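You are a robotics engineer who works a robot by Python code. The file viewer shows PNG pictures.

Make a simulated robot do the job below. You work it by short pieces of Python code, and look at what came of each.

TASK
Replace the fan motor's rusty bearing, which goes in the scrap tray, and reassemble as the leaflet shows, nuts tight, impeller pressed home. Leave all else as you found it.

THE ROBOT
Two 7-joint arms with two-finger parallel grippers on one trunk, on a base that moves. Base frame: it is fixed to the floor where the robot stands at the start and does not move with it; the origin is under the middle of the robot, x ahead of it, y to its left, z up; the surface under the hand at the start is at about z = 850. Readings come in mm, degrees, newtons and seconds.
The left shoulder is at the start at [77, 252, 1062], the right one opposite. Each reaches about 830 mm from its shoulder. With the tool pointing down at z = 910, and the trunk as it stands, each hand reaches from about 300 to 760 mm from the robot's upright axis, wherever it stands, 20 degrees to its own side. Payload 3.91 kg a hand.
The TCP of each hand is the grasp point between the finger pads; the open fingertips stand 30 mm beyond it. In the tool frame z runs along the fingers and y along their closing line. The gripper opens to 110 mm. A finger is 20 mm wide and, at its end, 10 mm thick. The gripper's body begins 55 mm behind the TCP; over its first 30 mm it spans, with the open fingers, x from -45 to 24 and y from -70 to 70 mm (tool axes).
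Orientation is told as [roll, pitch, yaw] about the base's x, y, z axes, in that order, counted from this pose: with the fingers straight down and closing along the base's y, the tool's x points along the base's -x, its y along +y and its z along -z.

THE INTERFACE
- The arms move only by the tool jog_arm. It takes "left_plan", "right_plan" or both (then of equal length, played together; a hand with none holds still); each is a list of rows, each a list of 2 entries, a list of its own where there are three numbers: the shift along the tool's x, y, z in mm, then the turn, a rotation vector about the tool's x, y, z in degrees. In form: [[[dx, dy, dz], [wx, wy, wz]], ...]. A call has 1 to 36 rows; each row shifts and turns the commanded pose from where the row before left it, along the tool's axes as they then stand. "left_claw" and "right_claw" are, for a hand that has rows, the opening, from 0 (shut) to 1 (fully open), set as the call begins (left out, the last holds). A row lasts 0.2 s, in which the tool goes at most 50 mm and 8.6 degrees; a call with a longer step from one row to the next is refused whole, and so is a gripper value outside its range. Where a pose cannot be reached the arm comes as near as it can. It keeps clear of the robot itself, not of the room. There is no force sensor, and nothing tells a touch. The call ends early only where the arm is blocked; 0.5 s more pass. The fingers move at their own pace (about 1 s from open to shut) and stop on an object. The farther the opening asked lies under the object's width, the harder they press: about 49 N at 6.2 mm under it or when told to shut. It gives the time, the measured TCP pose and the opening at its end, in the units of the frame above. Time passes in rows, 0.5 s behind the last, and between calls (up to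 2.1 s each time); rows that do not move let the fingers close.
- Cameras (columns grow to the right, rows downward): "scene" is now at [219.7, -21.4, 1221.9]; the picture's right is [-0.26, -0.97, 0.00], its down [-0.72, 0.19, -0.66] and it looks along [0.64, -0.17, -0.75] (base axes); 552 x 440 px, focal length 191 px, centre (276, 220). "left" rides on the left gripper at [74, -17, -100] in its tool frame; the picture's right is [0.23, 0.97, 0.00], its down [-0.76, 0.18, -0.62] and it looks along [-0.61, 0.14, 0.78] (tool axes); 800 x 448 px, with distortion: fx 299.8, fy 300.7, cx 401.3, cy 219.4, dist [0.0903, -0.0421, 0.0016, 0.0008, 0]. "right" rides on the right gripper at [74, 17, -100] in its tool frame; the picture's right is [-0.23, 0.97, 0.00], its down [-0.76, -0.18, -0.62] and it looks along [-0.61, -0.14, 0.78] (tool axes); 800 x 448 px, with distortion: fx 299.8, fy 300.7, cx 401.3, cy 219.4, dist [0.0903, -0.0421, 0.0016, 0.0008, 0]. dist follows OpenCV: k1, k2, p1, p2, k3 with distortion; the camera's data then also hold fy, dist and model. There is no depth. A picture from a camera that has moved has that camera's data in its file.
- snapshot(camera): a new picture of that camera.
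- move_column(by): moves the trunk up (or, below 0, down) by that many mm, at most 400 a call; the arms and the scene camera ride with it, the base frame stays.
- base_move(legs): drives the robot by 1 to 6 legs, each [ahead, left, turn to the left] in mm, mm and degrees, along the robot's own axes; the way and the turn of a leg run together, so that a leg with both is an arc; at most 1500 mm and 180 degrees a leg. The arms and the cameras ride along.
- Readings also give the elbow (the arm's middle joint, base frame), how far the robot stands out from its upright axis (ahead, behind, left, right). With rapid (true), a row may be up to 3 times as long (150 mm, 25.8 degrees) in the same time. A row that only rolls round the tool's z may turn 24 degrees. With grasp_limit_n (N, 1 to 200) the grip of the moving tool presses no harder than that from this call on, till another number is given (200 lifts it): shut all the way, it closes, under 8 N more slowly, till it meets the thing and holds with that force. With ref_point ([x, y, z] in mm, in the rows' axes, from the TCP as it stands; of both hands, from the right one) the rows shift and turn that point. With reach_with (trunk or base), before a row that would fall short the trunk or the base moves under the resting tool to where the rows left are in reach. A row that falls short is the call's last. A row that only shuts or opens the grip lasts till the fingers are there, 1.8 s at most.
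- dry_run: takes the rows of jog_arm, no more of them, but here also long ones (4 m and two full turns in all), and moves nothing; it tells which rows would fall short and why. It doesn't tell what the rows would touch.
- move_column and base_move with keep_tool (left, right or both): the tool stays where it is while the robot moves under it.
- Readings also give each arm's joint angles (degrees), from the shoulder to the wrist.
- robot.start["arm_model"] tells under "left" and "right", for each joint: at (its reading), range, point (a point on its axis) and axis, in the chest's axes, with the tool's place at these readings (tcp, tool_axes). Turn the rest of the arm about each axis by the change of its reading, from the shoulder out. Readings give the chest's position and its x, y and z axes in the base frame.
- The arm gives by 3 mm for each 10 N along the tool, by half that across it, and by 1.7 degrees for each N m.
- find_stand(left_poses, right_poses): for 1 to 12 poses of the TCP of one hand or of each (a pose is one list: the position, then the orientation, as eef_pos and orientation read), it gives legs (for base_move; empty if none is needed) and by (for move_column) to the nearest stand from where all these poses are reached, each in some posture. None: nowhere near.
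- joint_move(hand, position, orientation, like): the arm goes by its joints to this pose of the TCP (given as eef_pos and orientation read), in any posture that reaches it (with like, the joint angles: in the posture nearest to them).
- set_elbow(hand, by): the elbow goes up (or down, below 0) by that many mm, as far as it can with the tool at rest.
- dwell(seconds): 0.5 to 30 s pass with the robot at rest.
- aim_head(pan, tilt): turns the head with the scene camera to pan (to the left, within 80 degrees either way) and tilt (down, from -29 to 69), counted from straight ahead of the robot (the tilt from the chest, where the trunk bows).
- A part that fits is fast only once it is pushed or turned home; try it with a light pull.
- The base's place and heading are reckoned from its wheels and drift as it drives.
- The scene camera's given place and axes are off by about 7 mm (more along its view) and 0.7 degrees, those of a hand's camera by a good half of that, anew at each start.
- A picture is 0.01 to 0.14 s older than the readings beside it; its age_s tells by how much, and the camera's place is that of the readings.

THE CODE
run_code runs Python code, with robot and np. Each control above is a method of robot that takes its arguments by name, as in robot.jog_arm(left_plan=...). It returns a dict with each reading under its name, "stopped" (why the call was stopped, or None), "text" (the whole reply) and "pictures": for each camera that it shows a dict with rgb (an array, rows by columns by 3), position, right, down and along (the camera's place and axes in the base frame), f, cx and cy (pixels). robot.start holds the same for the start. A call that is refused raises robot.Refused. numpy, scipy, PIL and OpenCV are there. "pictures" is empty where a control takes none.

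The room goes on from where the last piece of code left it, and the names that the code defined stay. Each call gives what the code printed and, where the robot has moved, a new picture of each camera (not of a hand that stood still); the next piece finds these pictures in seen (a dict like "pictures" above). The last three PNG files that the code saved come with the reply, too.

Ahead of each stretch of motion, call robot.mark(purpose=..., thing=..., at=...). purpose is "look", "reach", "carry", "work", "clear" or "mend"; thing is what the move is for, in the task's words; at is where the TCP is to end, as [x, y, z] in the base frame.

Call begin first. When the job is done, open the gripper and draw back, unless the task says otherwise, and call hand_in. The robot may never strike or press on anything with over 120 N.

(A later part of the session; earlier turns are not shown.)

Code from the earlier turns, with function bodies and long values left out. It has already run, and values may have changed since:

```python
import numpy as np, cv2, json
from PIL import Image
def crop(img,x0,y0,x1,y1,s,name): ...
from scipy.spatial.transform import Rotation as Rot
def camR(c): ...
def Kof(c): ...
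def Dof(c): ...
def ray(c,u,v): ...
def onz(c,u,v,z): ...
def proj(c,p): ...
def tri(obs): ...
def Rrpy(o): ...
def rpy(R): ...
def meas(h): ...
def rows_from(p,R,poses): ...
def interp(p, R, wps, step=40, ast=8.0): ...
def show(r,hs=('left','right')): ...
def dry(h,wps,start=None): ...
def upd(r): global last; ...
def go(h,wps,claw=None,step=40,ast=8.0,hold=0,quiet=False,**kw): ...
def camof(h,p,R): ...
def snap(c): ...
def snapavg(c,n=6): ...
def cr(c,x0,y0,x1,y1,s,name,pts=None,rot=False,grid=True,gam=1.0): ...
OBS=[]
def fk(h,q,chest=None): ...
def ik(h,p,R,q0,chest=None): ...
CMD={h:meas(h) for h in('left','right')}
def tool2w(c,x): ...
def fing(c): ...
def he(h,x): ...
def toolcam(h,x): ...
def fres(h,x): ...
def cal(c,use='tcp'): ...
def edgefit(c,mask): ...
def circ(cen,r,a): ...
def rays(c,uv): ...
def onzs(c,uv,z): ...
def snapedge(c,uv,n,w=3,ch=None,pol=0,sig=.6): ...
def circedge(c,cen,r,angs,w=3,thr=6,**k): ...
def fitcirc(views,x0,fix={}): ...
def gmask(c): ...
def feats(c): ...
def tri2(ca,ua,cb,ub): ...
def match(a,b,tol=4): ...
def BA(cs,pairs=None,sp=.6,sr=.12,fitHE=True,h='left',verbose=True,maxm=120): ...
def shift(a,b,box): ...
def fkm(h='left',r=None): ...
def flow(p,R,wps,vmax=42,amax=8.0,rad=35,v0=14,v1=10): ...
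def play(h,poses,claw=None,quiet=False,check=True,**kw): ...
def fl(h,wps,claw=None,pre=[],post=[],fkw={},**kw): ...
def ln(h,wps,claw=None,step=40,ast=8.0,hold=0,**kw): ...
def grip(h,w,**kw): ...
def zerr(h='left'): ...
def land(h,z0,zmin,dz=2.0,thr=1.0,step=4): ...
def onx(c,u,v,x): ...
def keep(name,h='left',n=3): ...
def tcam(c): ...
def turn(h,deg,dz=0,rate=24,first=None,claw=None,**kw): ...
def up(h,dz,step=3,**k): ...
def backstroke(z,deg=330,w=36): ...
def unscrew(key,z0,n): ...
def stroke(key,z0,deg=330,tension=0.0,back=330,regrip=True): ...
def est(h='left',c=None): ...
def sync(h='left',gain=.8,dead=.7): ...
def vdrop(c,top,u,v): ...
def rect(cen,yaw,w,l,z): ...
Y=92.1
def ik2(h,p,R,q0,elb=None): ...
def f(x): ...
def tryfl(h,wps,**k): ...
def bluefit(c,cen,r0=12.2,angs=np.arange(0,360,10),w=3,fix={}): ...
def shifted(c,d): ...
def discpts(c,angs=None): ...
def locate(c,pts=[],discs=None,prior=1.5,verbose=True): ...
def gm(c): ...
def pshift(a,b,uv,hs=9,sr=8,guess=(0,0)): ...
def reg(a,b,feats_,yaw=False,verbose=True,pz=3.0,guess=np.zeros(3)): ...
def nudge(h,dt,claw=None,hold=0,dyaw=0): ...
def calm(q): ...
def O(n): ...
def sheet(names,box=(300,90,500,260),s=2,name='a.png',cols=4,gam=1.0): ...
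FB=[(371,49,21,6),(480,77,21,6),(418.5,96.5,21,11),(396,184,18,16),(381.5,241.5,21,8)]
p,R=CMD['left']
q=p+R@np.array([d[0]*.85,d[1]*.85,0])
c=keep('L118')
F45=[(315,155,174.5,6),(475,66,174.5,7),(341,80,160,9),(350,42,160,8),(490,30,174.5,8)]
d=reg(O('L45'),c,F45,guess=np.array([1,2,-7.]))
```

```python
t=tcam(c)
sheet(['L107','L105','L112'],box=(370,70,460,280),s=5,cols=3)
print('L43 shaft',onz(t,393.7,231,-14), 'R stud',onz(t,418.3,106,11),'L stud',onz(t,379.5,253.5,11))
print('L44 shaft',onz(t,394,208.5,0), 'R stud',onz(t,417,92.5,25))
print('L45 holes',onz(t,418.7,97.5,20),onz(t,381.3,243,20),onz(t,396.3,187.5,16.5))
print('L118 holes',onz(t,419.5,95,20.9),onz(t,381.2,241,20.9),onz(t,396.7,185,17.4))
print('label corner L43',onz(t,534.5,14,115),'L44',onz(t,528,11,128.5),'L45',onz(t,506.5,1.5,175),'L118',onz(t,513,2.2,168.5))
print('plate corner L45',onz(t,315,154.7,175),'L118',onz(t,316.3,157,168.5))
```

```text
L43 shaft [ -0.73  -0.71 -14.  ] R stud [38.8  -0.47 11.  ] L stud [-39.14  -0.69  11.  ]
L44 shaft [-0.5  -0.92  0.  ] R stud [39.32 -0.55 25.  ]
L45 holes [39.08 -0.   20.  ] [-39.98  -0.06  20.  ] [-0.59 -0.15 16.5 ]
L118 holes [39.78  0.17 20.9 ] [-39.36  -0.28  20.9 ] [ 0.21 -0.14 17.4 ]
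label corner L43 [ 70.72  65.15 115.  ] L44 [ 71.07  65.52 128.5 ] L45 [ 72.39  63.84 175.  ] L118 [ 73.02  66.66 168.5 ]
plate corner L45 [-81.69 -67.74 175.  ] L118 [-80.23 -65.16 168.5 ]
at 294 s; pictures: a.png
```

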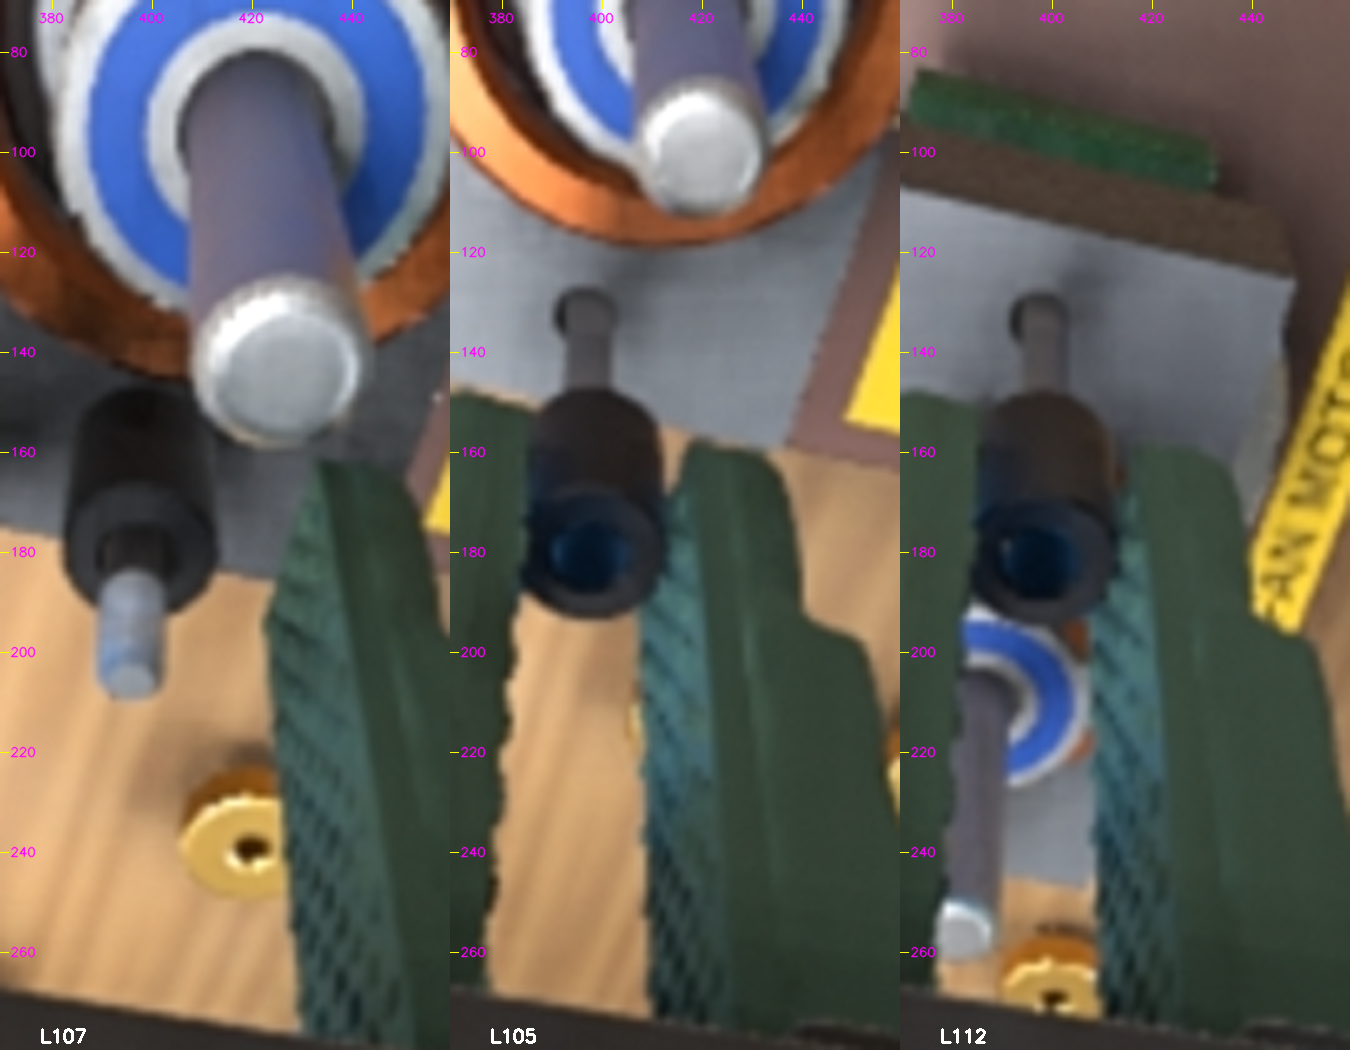

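```python
print('L107 stud',onz(t,396,205.6,0),'shaft',onz(t,424.3,144,-25))
print('L105 shaft',onz(t,419.8,101.8,9))
print('L112 shaft',onz(t,382,256.5,9))
print('L51 stud',onz(t,398.2,208,0),'shaft',onz(t,427.5,150,-25))
```

```text
L107 stud [ 1.15 -0.42 -0.  ] shaft [ 40.83  -0.91 -25.  ]
L105 shaft [40.93 -0.59  9.  ]
L112 shaft [-38.99   0.73   9.  ]
L51 stud [0.15 0.74 0.  ] shaft [ 39.36   0.41 -25.  ]
at 294 s; pictures: none, as the robot has not moved
```

```python
p,R=CMD['left'];q=p+R@np.array([1.9,0.7,0])
ln('left',[([q[0],q[1],1020],[0,0,Y],5),([q[0],q[1],1004],[0,0,Y],5)],check=False)
c=keep('L119')
cr(c,300,0,560,270,4,'a.png')
```

```text
t 295.2 left cmd [ 518.9 -122.4 1004. ] [ 0.   0.  92.1] err [1.3 2.8 0.2] fk [1.9 1.4 0.1] rot [0.1 0.1 0.4] open 41.4 q7 -15.9
at 295 s; pictures: scene, left, a.png
```

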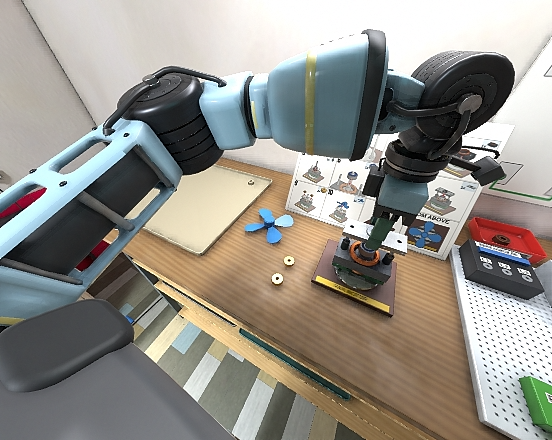

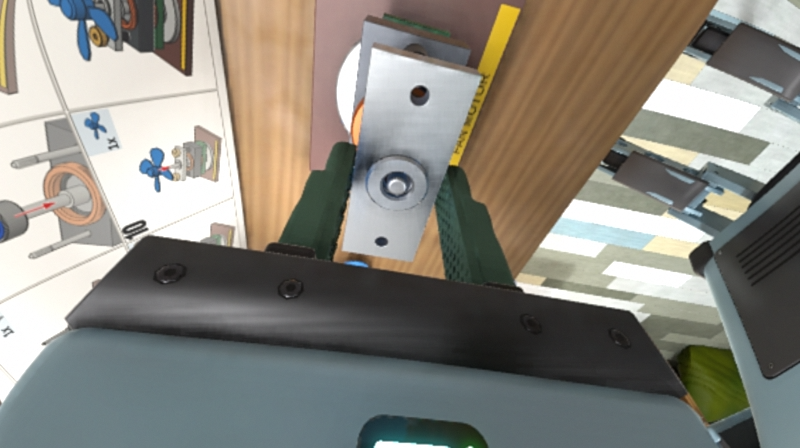

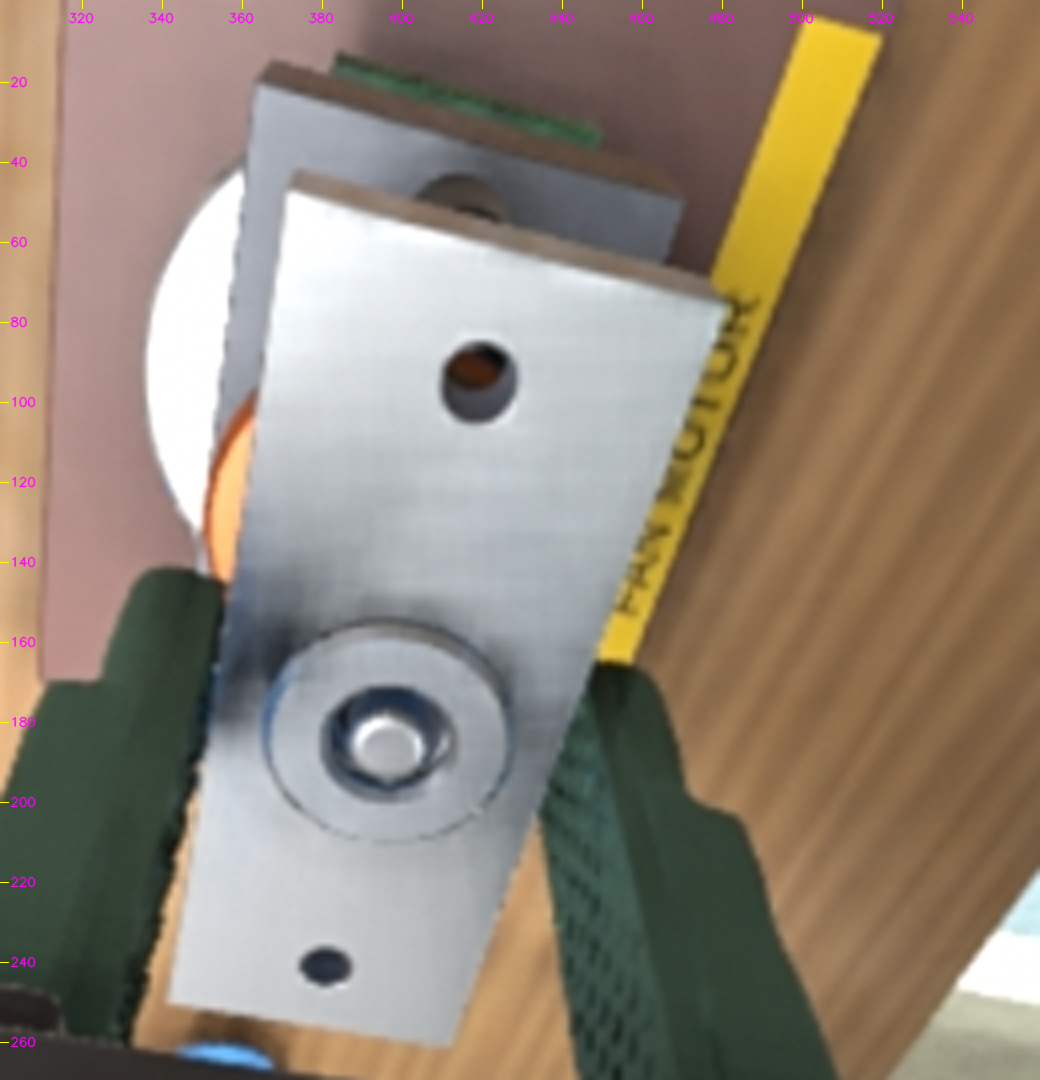

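```python
e=onz(t,520,8.7,147);print('label',e,'shaft',onz(t,396.3,186,17.5))
dd=np.array([e[0]-70.9-0.2-0.2,e[1]-65.3-0.6+0.05,0]);print(dd)
p,R=CMD['left'];q=p+R@np.clip(dd,-.6,.6)*.6
ln('left',[([q[0],q[1],995],[0,0,Y],5),([q[0],q[1],986],[0,0,Y],3)],check=False)
c=keep('L120')
sheet(['L44',c],box=(330,0,540,270),s=3,cols=2)
```

```text
label [ 70.89  66.25 147.  ] shaft [-0.42 -0.2  17.5 ]
[-0.41  0.4   0.  ]
t 296.5 left cmd [ 518.6 -122.2  986. ] [ 0.   0.  92.1] err [1.5 2.5 0.1] fk [2.3 1.9 0.8] rot [0.1 0.1 0.4] open 41.4 q7 -15.4
at 297 s; pictures: scene, left, a.png
```

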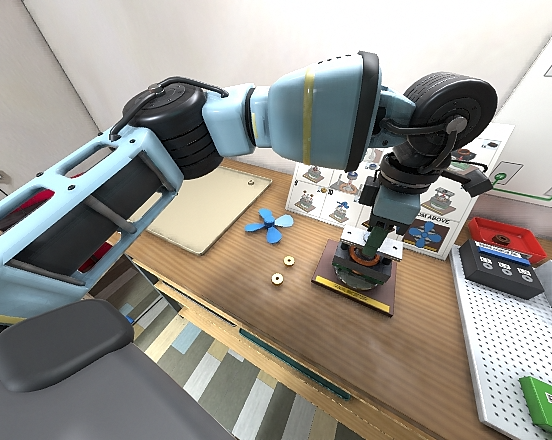

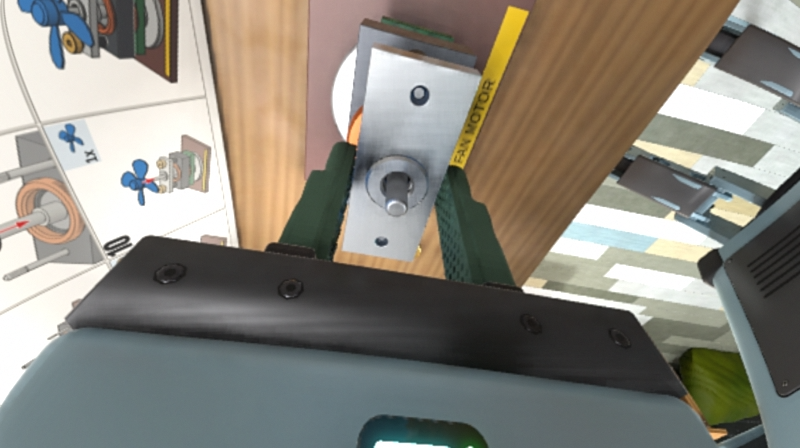

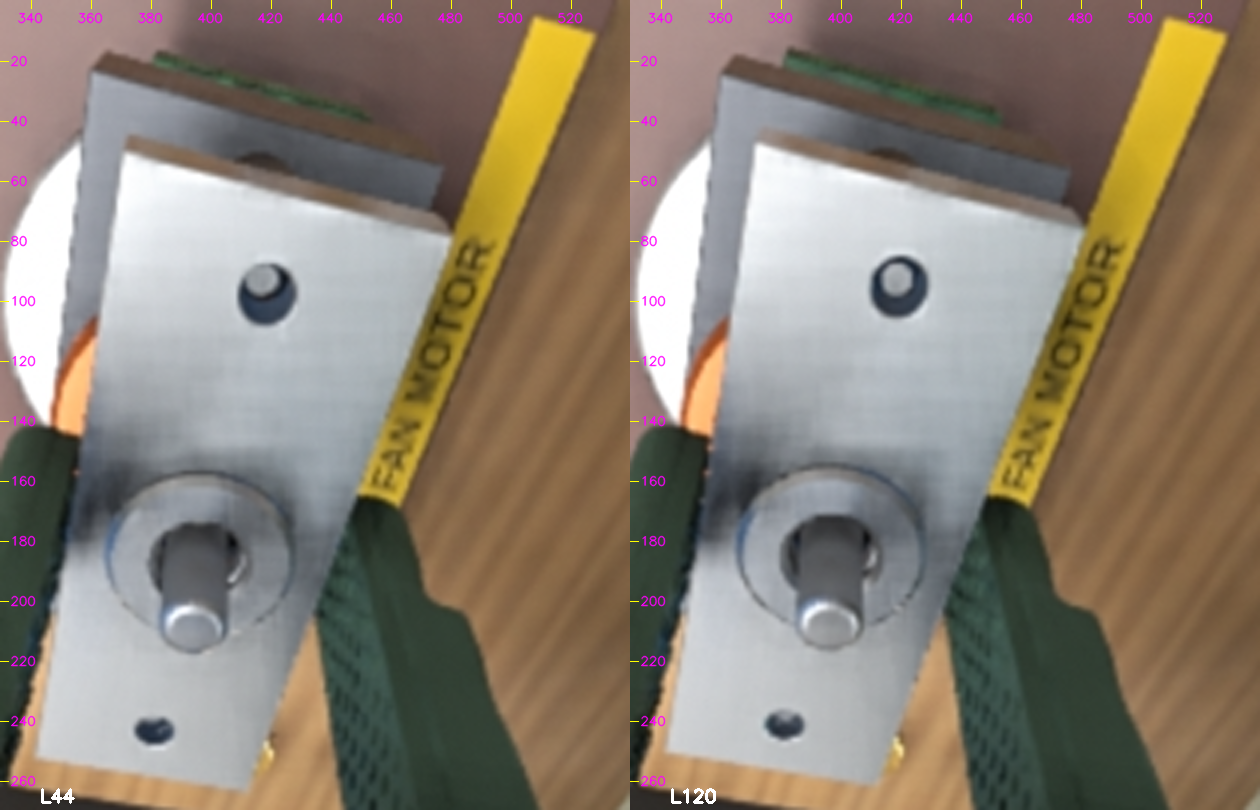

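```python
ln('left',[([q[0],q[1]+.3,977],[0,0,Y],5),([q[0],q[1]+.3,971.3],[0,0,Y],2.5)],check=False)
c=keep('L121')
sheet(['L43',c],box=(330,0,540,270),s=3,cols=2)
d=reg(O('L43'),c,[(513.5,9,115,6),(534.5,14,115,6),(490,95,115,9),(480,120,115,9),(470,150,115,8),(301,188,115,5)],yaw=True)
db=reg(O('L43'),c,[(371,49,21,5),(480,77,21,5),(396,162,18,8),(341,250,21,5),(411,261,21,5)],yaw=True)
```

```text
t 297.8 left cmd [ 518.6 -121.9  971.3] [ 0.   0.  92.1] err [1.3 1.3 2.8] fk [2.  1.6 1.9] rot [ 0.1 -0.1  0.4] open 41.4 q7 -15.0 
L43 -> L121 shift [0.62 0.71 1.01 0.34] res px [0.2 0.  0.2 0.2 0.2 0.2] q [1.   0.99 0.95 0.94 0.96 0.99]
L43 -> L121 shift [ 0.73 -0.01  0.5   0.05] res px [0.1 0.2 1.  0.2 0.1] q [0.99 0.94 0.91 0.98 0.87]
at 298 s; pictures: scene, left, a.png
```

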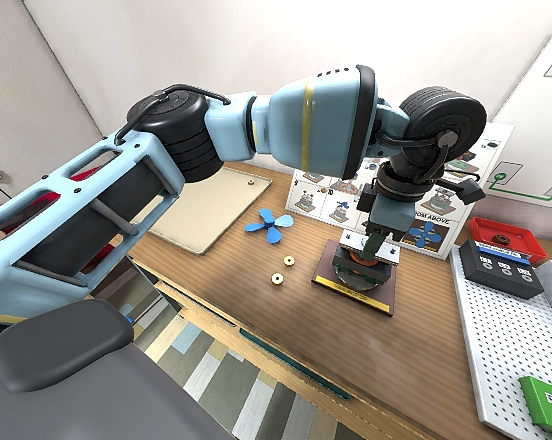

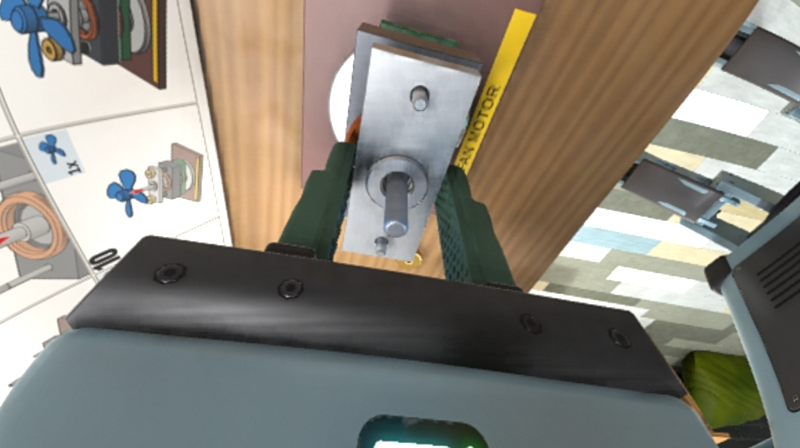

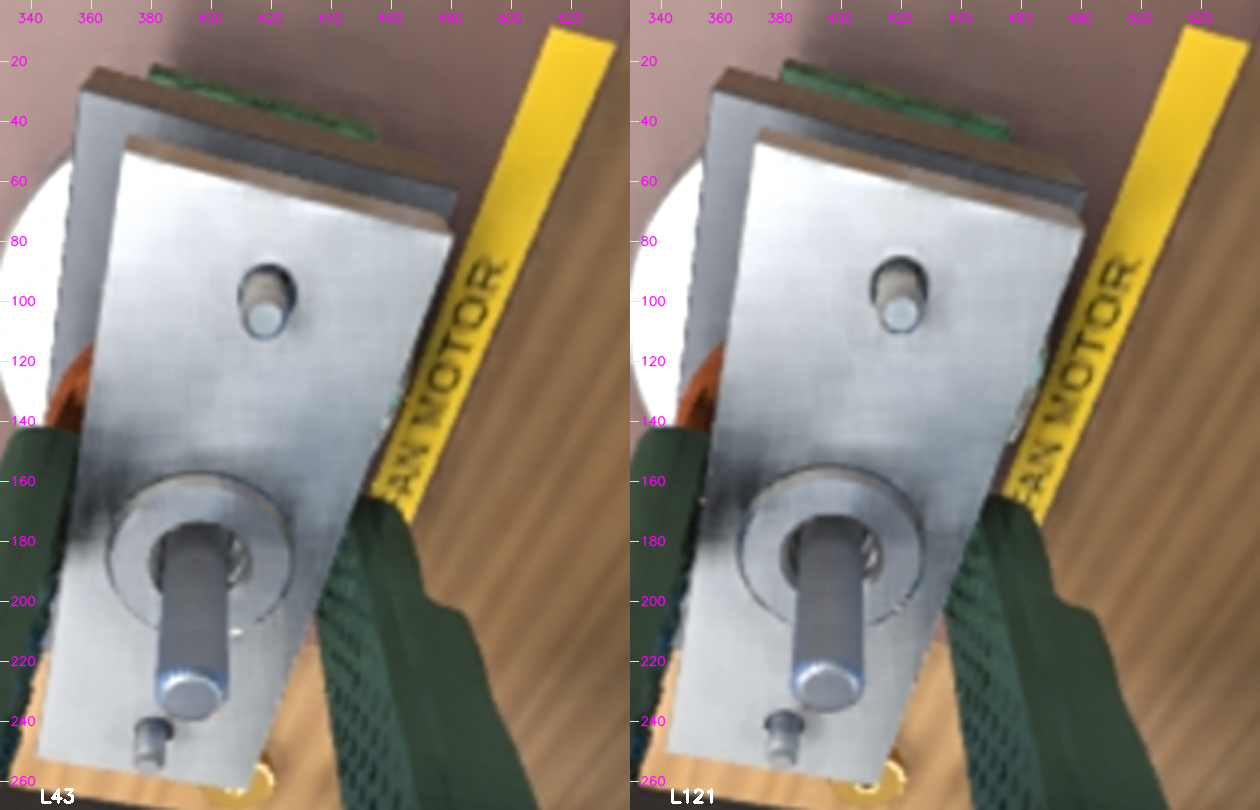

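```python
robot.mark(purpose='clear',thing='top bracket',at=[518.6,-121.9,1025])
grip('left',55)
c=keep('L122')
names=[o['name'] for o in OBS if o['name'].startswith('L') and o['name'][1:].isdigit() and 15<=int(o['name'][1:])<=40]
for n in names:
    o=O(n);print(n,o['cmd'][0].round(1),rpy(o['cmd'][1]).round(1),o['meas'][0],rpy(o['meas'][1]).round(1),o['open'])
sheet(names,box=(350,130,450,230),s=2.2,cols=7,name='a.png') if False else sheet(names,box=(345,125,455,235),s=2,cols=7,name='a.png')
sheet(['L42',c],box=(330,0,540,270),s=3,cols=2,name='b.png')
```

```text
t 298.4 left cmd [ 518.6 -121.9  971.3] [ 0.   0.  92.1] err [1.7 1.1 0.7] fk [2.6 1.4 0.1] rot [ 0.1 -0.1  0.4] open 55.6 q7 -14.9 
L15 [ 518.5  -80.3 1020. ] [  0.   0. -50.] [ 520.   -79.  1019.8] [  0.2   0.1 -49.7] 42.3
L16 [517.1 -80.5 987. ] [  0.    0.  -43.2] [517.8 -78.  988.1] [  0.2   0.  -43.3] 38.3
L17 [517.1 -81.7 986. ] [  0.    0.  -43.2] [518.2 -80.2 986.9] [  0.1   0.  -43.3] 24.8
L18 [517.1 -81.7 986. ] [0.  0.  4.8] [517.  -79.5 987.4] [ 0.2 -0.1  5.1] 24.8
L19 [517.1 -81.7 986.6] [  0.    0.  136.8] [518.7 -81.3 987.4] [  0.2   0.2 137.1] 24.8
L20 [517.1 -81.7 987.2] [  0.    0.  -93.2] [518.7 -78.9 988.3] [  0.2   0.2 -92.7] 24.8
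L21 [517.1 -81.7 990.2] [  0.    0.  -93.2] [518.7 -79.  988.3] [  0.2   0.2 -92.7] 24.8
L22 [517.1 -81.7 987.2] [  0.    0.  -33.2] [518.1 -80.1 988.5] [ -0.2  -0.3 -33.3] 35.5
L23 [517.1 -81.7 987.2] [  0.    0.  -33.2] [518.  -78.9 988. ] [ -0.1  -0.3 -33.3] 23.9
L24 [517.1 -81.7 989. ] [  0.    0.  126.8] [518.  -79.1 988.5] [  0.    0.1 126.8] 22.8
L25 [517.1 -81.7 989.7] [  0.    0.  -83.2] [518.8 -80.1 989.3] [ -0.1  -0.2 -82.9] 22.8
L26 [517.1 -81.7 992.2] [  0.    0.  -83.2] [518.8 -80.1 989.3] [ -0.1  -0.2 -83.3] 22.8
L27 [517.1 -81.7 988. ] [  0.    0.  -53.2] [517.6 -79.9 987.6] [  0.2  -0.3 -53.1] 24.5
L28 [517.1 -81.7 991.7] [  0.    0.  111.8] [517.9 -80.  988.1] [  0.   -0.1 112.2] 24.5
L29 [517.1 -81.7 991.7] [  0.    0.  -83.2] [518.6 -80.1 989.2] [  0.2  -0.2 -83. ] 24.5
L30 [ 517.1  -81.7 1003.6] [  0.    0.  -83.2] [ 517.7  -79.1 1005.6] [ -0.2  -0.1 -83.1] 22.9
L31 [470.  20. 885.] [  0.   0. 130.] [470.6  19.9 887.6] [  0.2  -0.2 130.2] 22.9
L31 [470.  20. 885.] [  0.   0. 130.] [470.6  19.9 887.6] [  0.2  -0.2 130.2] 22.9
L32 [470.  20. 878.] [  0.   0. 130.] [471.1  20.8 882.8] [  0.1  -0.1 130.1] 22.9
L33 [470.   20.  881.3] [  0.   0. 130.] [471.1  20.7 882.6] [  0.1  -0.1 130.1] 38.0
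L34 [ 519.9 -161.3 1004. ] [  0.    0.  -42.6] [ 520.1 -159.6 1005.8] [  0.    0.1 -42.7] 38.0
L35 [ 520.2 -161.6  986. ] [  0.    0.  -42.6] [ 521.2 -159.8  987.8] [  0.1   0.  -42.6] 24.3
L36 [ 520.2 -161.6  986.8] [  0.    0.  -87.6] [ 522.7 -160.1  988.7] [  0.1   0.1 -87.6] 24.3
L37 [ 520.2 -161.6  987.9] [  0.    0.  -57.6] [ 521.3 -159.1  993.3] [  0.3  -0.2 -57.3] 23.1
L38 [ 520.2 -161.6  995.1] [  0.    0.  132.4] [ 521.9 -160.5  999.7] [ -0.1   0.1 132.5] 23.1
L39 [415.8  20.  882. ] [  0.   0. 130.] [416.7  21.  886.1] [ -0.2   0.1 130.2] 23.1
L40 [415.8  20.  883.8] [  0.   0. 130.] [415.2  20.2 885.8] [ -0.2   0.1 130.2] 40.1
at 298 s; pictures: scene, left, a.png, b.png
```

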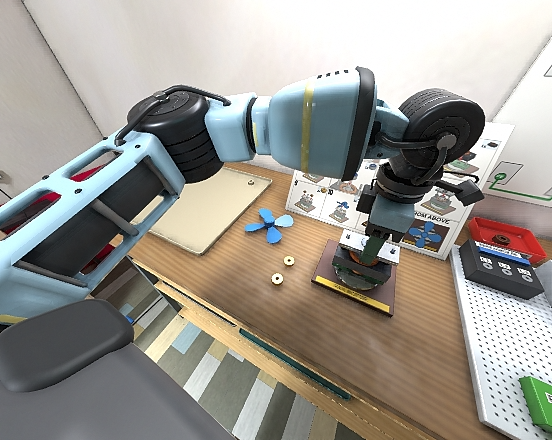

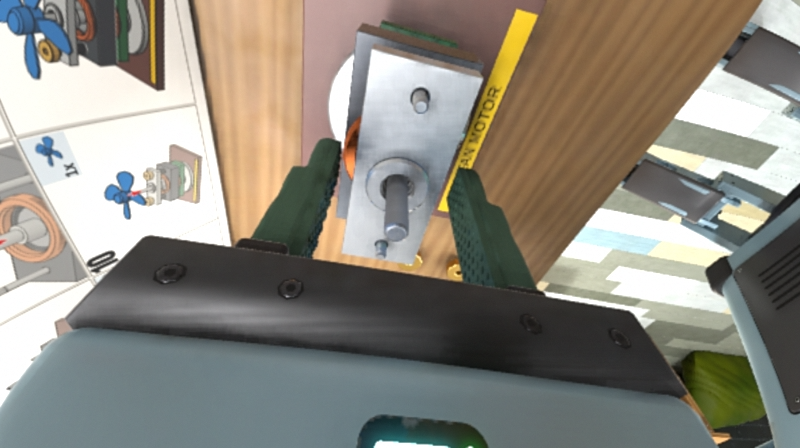

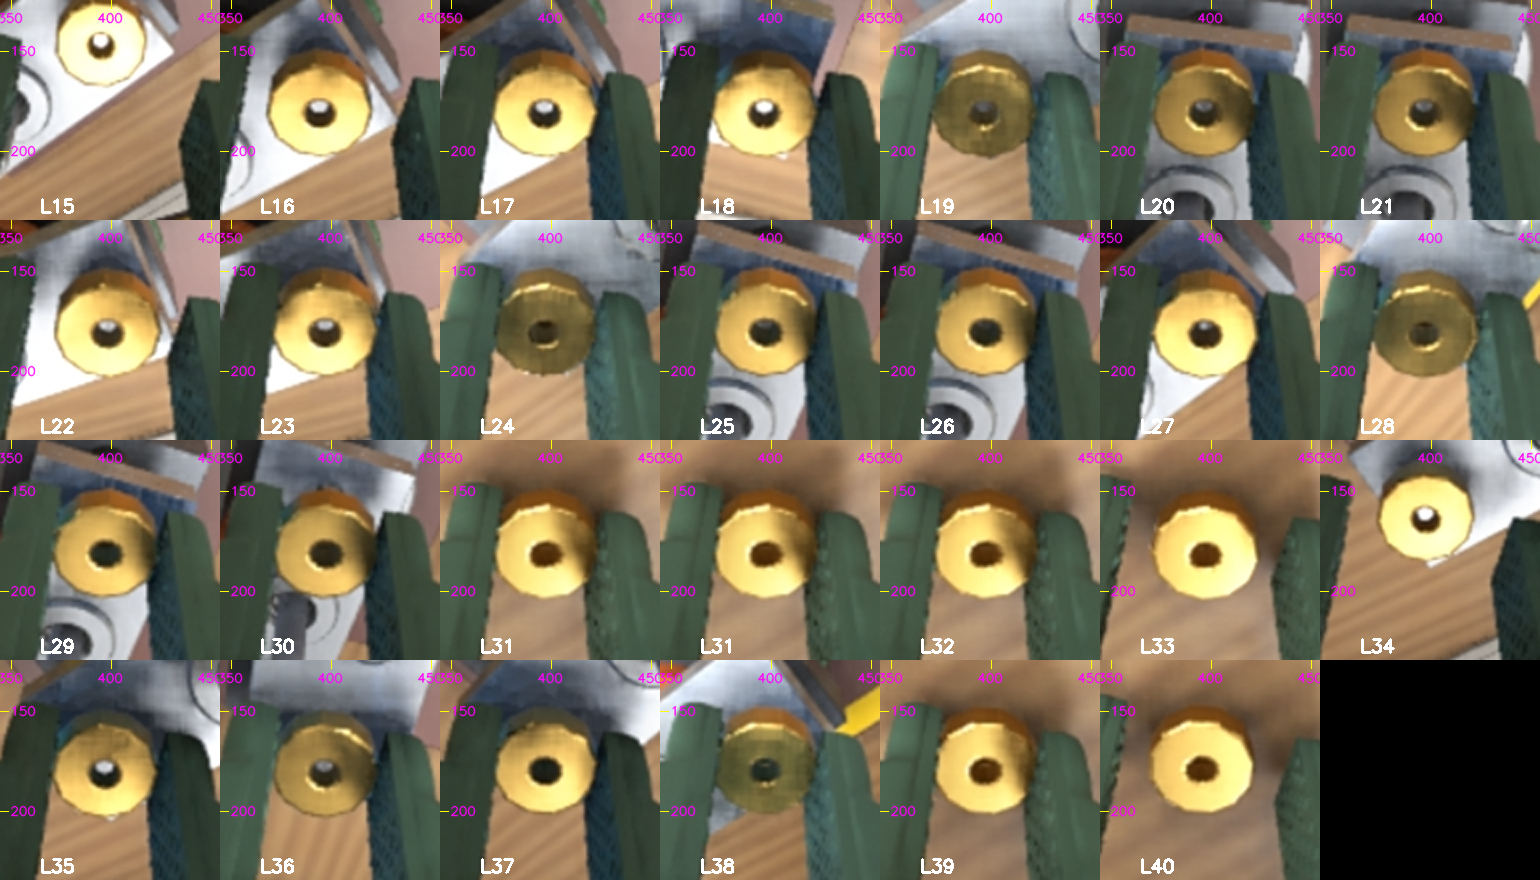

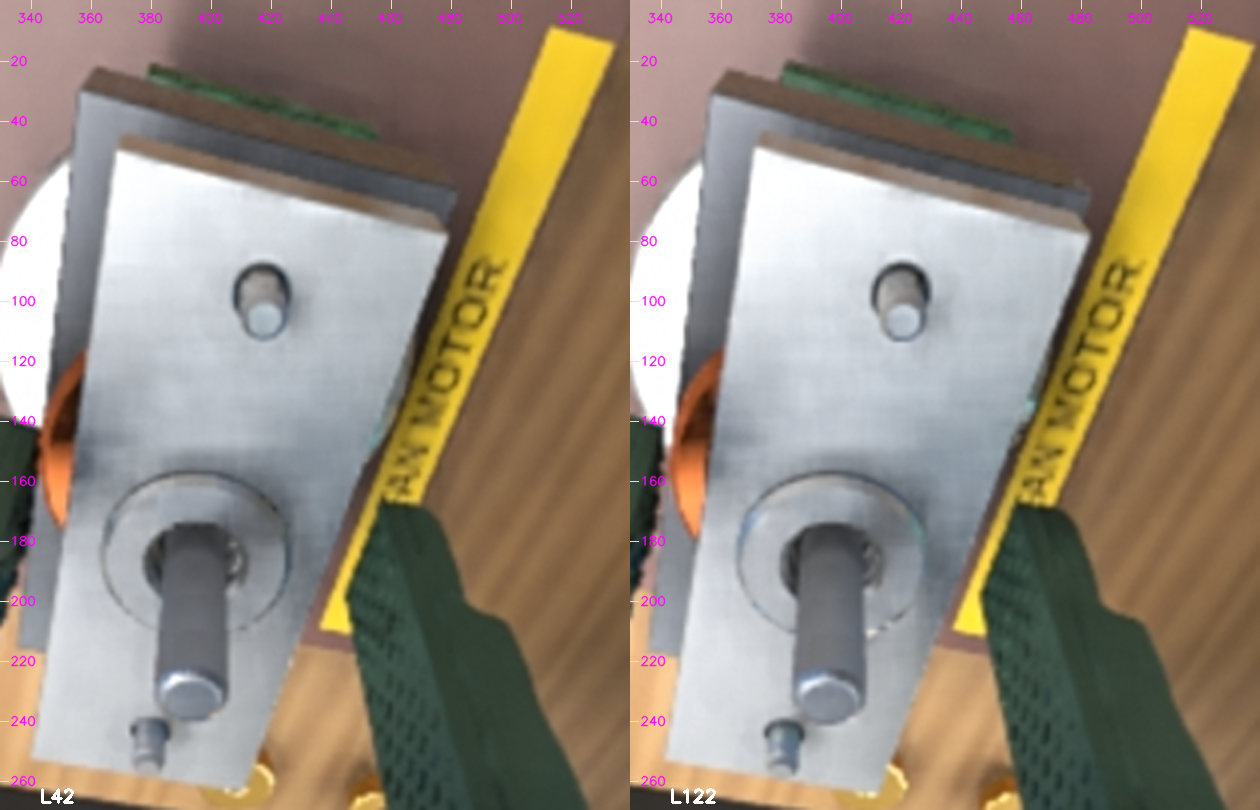

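```python
robot.mark(purpose='reach',thing='first thumb nut',at=[470,20,881.5])
fl('left',[([518.6,-121.9,1035],[0,0,Y],15),([470,20,1020],[0,0,122],55),([470,20,935],[0,0,130],10),([470,20,900],[0,0,130])])
c=keep('L123')
d=reg(O('L33'),c,[(397,181,21,24)],guess=np.array([0,0,18.7]),pz=.5)
sheet(['L33',c],box=(345,125,455,235),s=5,cols=2)
```

```text
t 300.8 left cmd [470.  20. 900.] [  0.   0. 130.] err [0.8 2.6 0.4] fk [-1.1  2.3  0.3] rot [ 0.1 -0.2  0.1] open 55.6 q7 23.5 
L33 -> L123 shift [ 0.54  0.31 18.7  -0.  ] res px [0.] q [0.85]
at 301 s; pictures: scene, left, a.png
```

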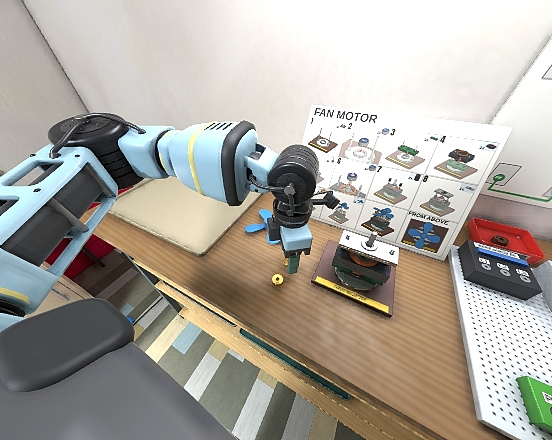

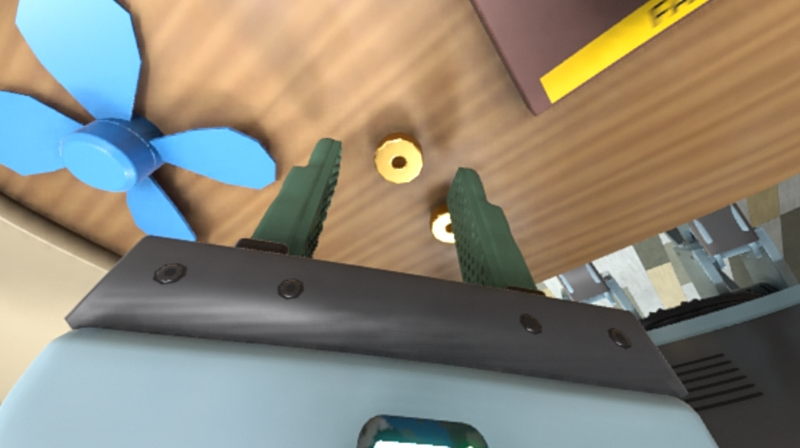

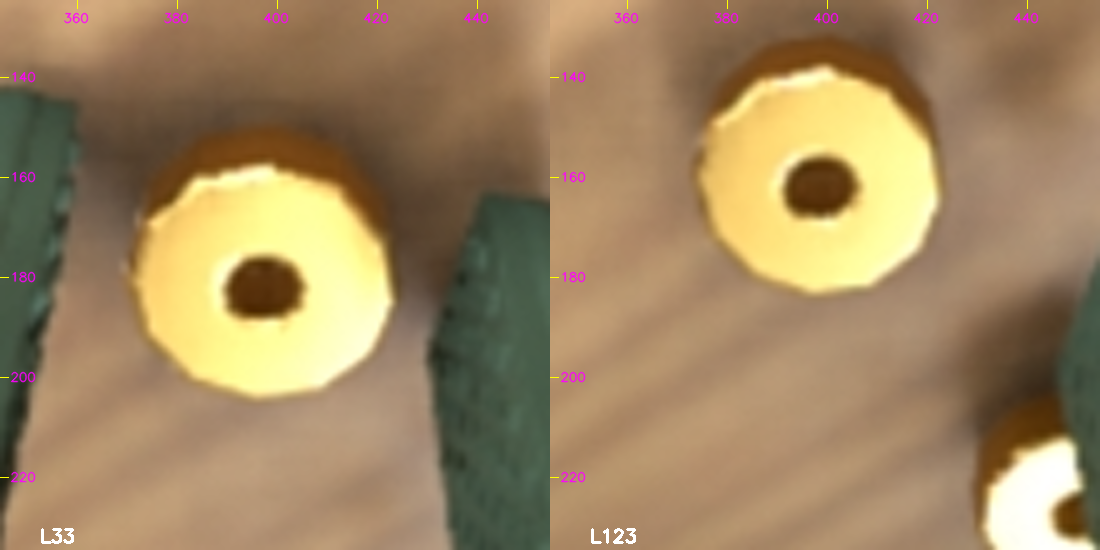

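```python
p,R=CMD['left'];q=p+R@np.array([0.5,0.3,0])
ln('left',[([q[0],q[1],882],[0,0,130],9)],claw=38,check=False)
grip('left',0)
c=keep('L124')
d=reg(O('L32'),c,[(397,181,21,17)],pz=.5)
sheet(['L32','L17',c],box=(345,125,455,235),s=4,cols=3)
Image.fromarray(O('L30')['rgb']).save('b.png');Image.fromarray(O('L25')['rgb']).save('c.png')
```

```text
t 301.9 left cmd [470.1  19.4 882. ] [  0.   0. 130.] err [1.1 2.3 0.4] fk [1.5 2.  0.7] rot [ 0.1 -0.2  0.1] open 37.5 q7 23.5 
t 302.4 left cmd [470.1  19.4 882. ] [  0.   0. 130.] err [1.1 2.3 0.5] fk [1.  1.8 0.6] rot [ 0.1 -0.2  0.1] open 23.0 q7 23.5 
L32 -> L124 shift [ 0.34  0.02 -0.   -0.  ] res px [0.] q [0.99]
at 302 s; pictures: scene, left, a.png, b.png, c.png
```

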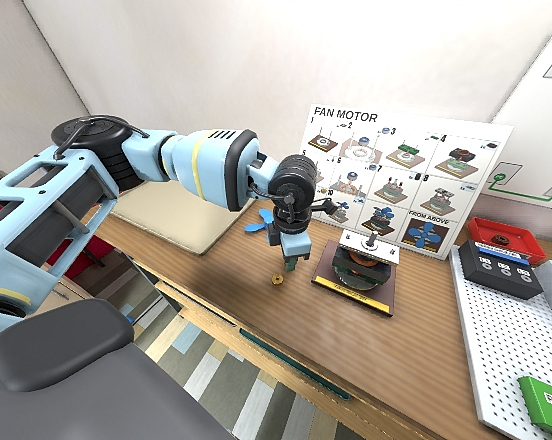

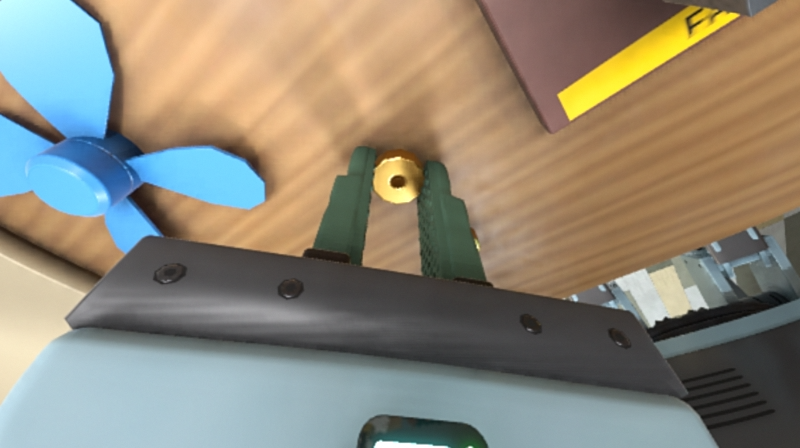

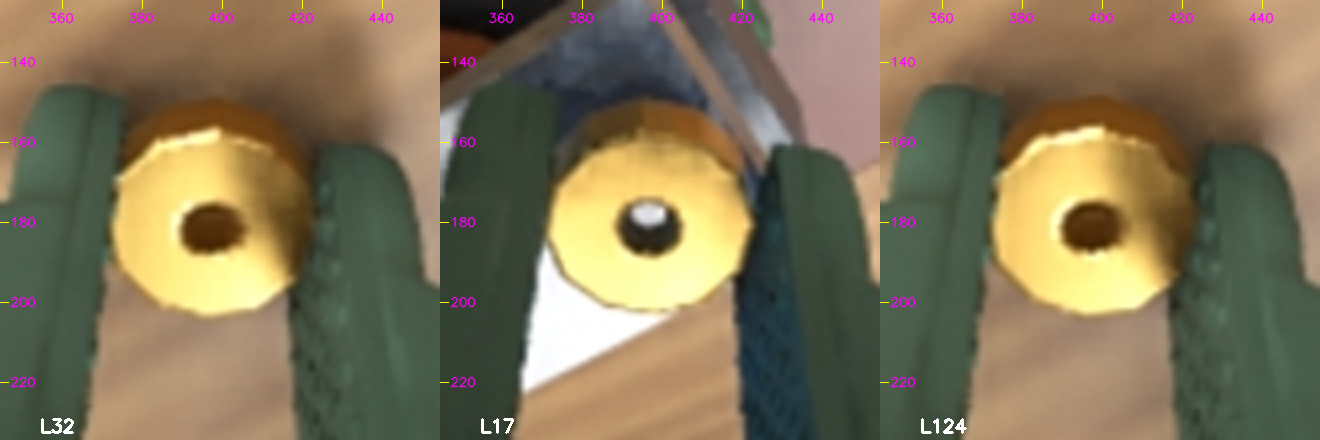

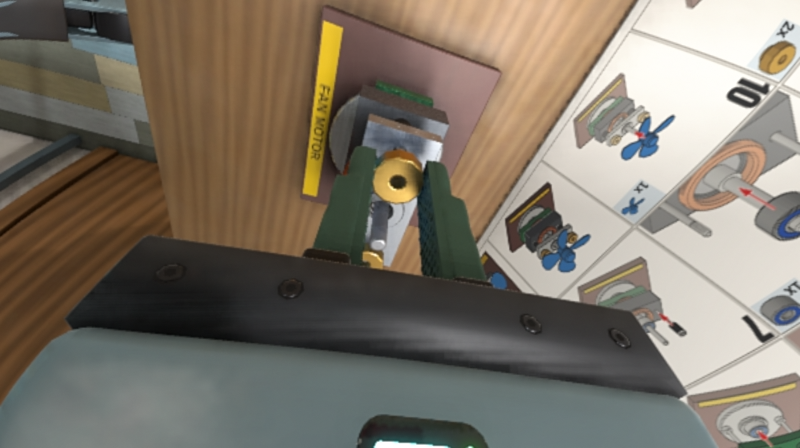

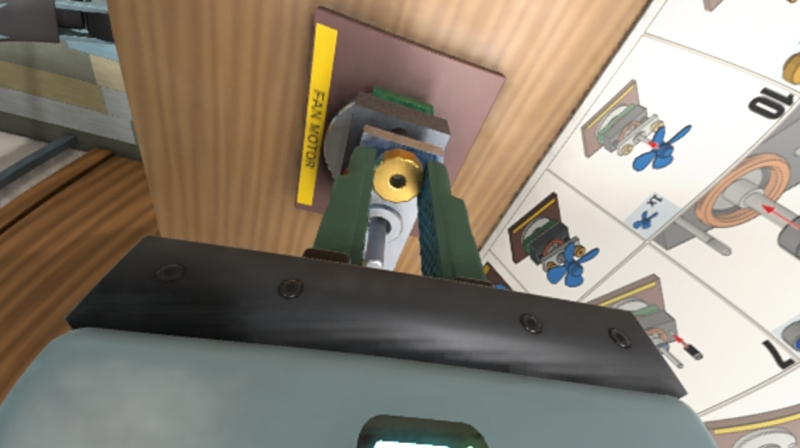

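```python
robot.mark(purpose='carry',thing='first thumb nut',at=[517.1,-81.7,989.5])
fl('left',[([470,19,940],[0,0,140],25),([490,-20,1025],[0,0,215],35),([517.1,-81.7,1016],[0,0,276.8],6),([517.1,-81.7,1002],[0,0,276.8])])
c=keep('L125');a=O('L30')
F30=[(324,8,147,6),(500,71,147,6),(341,25,147,6),(323,21,147,5),(323,100,147,9),(318,140,147,9),(303,194,147,6)]
d=reg(a,c,F30,yaw=True)
F25=[(317,10,131.5,6),(505,77,131.5,6),(336,29,131.5,6),(316,25,131.5,5),(317,107,131.5,9),(312,148,131.5,9),(297,203,131.5,6)]
d2=reg(O('L25'),c,F25,yaw=True,guess=np.array([0,0,14.]))
sheet([a,c],box=(345,100,455,235),s=5,cols=2)
```

```text
t 307.1 left cmd [ 517.1  -81.7 1002. ] [  0.    0.  -83.2] err [ 2.4  3.  -0.5] fk [2. 2. 1.] rot [-0.2 -0.1  0.1] open 23.0 q7 163.5 
L30 -> L125 shift [-0.36 -1.39 -3.23  0.06] res px [0.3 0.1 0.1 0.2 0.1 0.1 0.2] q [0.93 0.98 1.   0.98 0.96 0.87 0.99]
L25 -> L125 shift [-0.61 -0.27 13.08  0.04] res px [0.1 0.  0.3 0.3 0.2 0.2 0.1] q [0.97 0.99 1.   0.95 0.91 0.87 0.97]
at 307 s; pictures: scene, left, a.png
```

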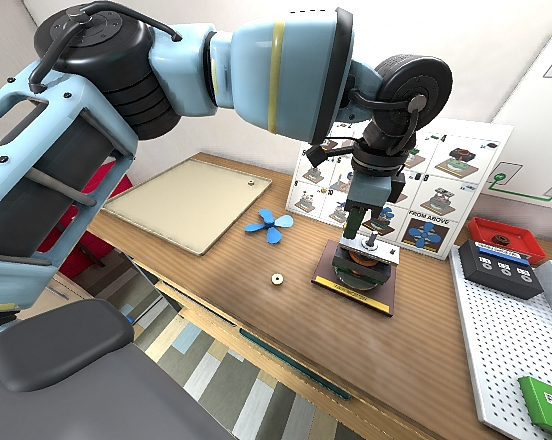

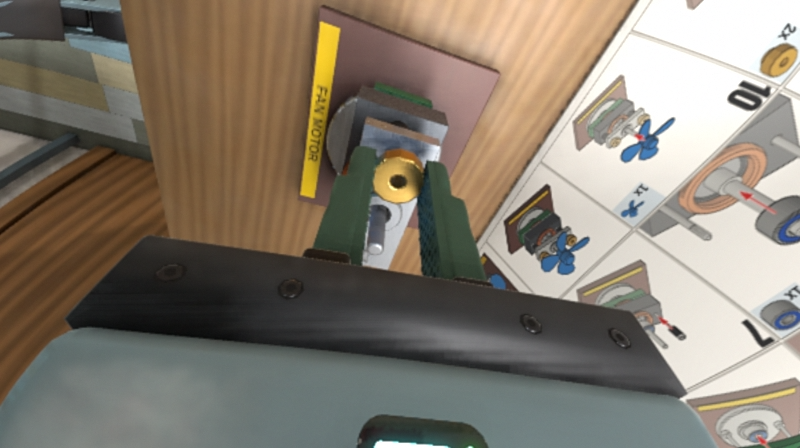

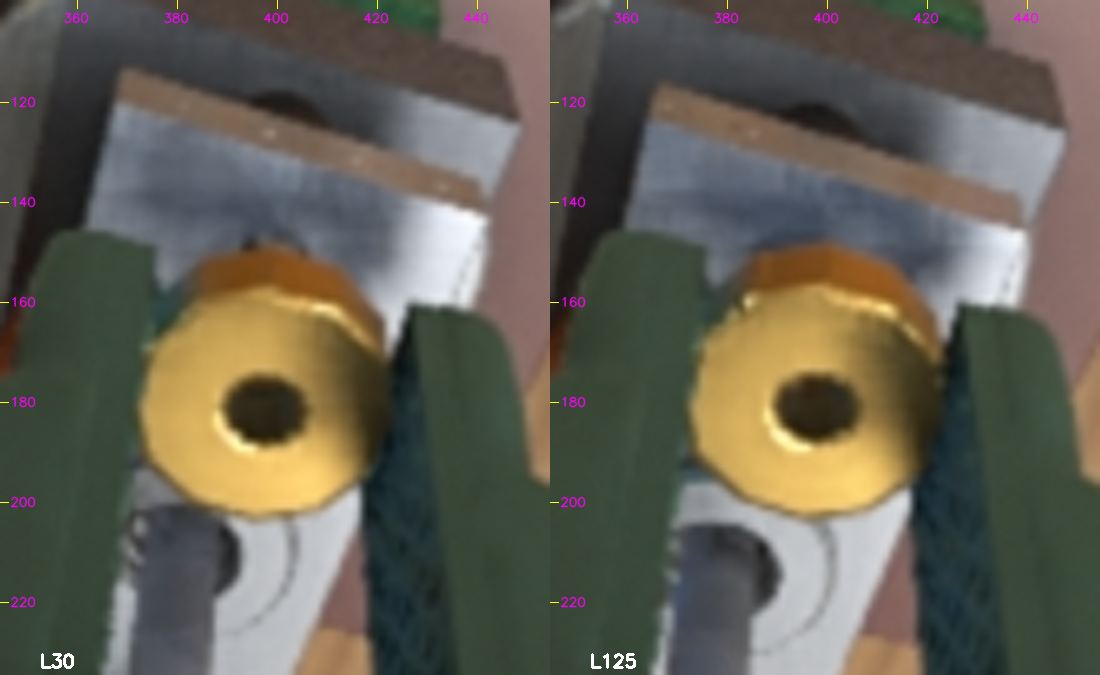

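```python
p,R=CMD['left'];q=p+R@np.array([-0.6,-0.35,0])
ln('left',[([q[0],q[1],997],[0,0,276.8],5),([q[0],q[1],988.2],[0,0,276.8],2.5)],check=False)
c=keep('L126')
d2=reg(O('L25'),c,F25,yaw=True)
dn=reg(O('L25'),c,[(397,181,21,17)],pz=.5)
sheet(['L25','L29',c],box=(345,100,455,235),s=4,cols=3)
```

```text
t 308.5 left cmd [516.8 -82.3 988.2] [  0.    0.  -83.2] err [1.4 2.1 0.5] fk [2.2 1.1 1.4] rot [-0.2 -0.   0.1] open 23.0 q7 164.0 
L25 -> L126 shift [ 1.11 -0.11  0.41 -0.02] res px [0.2 0.1 0.  0.  0.1 0.1 0. ] q [0.98 0.99 1.   0.99 0.98 0.96 0.99]
L25 -> L126 shift [-0.17  0.23  0.   -0.  ] res px [0.] q [0.96]
at 309 s; pictures: scene, left, a.png
```

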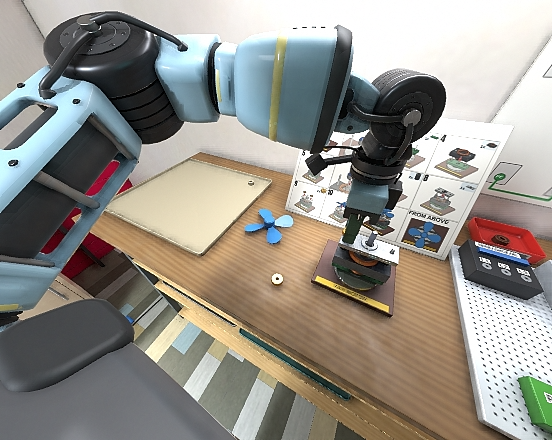

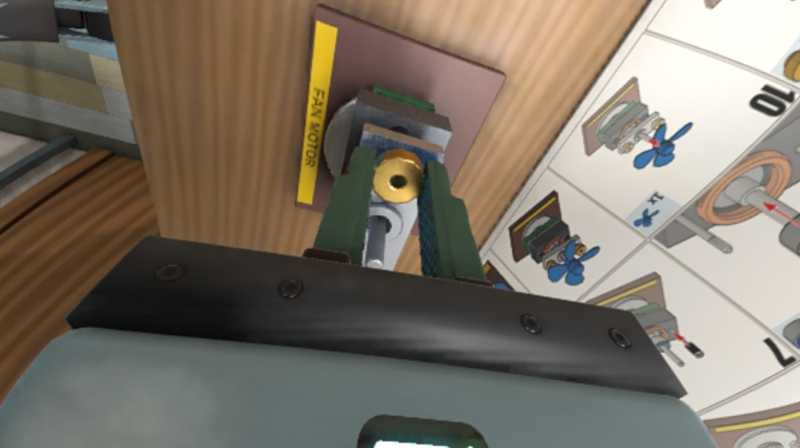

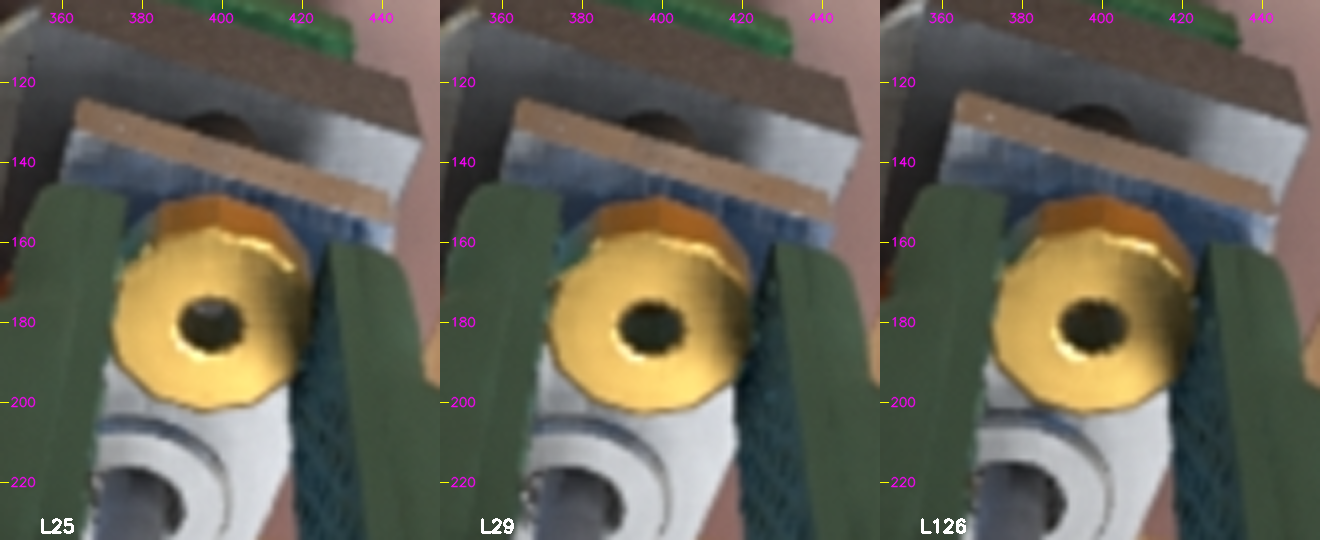

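```python
robot.mark(purpose='work',thing='first thumb nut',at=[517,-81.5,986])
def stroke(deg,dz,shift=(0,0,0),rate=24,first=[10,18],last_=[],claw=None,quiet=False,h='left'):
    p,R=CMD[h];steps=[];rem=abs(deg)-sum(first)-sum(last_)
    n=int(np.ceil(rem/rate-1e-6));steps=list(first)+[rem/n]*n+list(last_)
    poses=[];a=0;sh=np.array(shift,float)
    for i,s in enumerate(steps):
        a+=s;poses.append((p+sh*min(1,(i+1)/2)+[0,0,dz*a/abs(deg)],R@Rot.from_rotvec([0,0,-np.sign(deg)*a],degrees=True).as_matrix()))
    return play(h,poses,claw,quiet=quiet)
p,R=CMD['left']
sh=R@np.array([0.9,-0.2,0])+[0,0,-1.0]
ln('left',[(p+sh,[0,0,276.8])],check=False)
stroke(-330,-0.8)
c=keep('L127')
sheet(['L27','L17',c],box=(345,100,455,235),s=4,cols=3)
```

```text
t 308.9 left cmd [516.5 -81.5 987.2] [  0.    0.  -83.2] err [1.7 1.3 1.5] fk [ 2.5 -0.4  3. ] rot [-0.2 -0.   0.1] open 23.0 q7 164.0 
t 312.5 left cmd [516.5 -81.5 986.4] [  0.    0.  -53.2] err [1.5 0.9 0.7] fk [1.5 0.4 1.5] rot [-0.4 -0.4  0. ] open 23.0 q7 -160.8
at 312 s; pictures: scene, left, a.png
```

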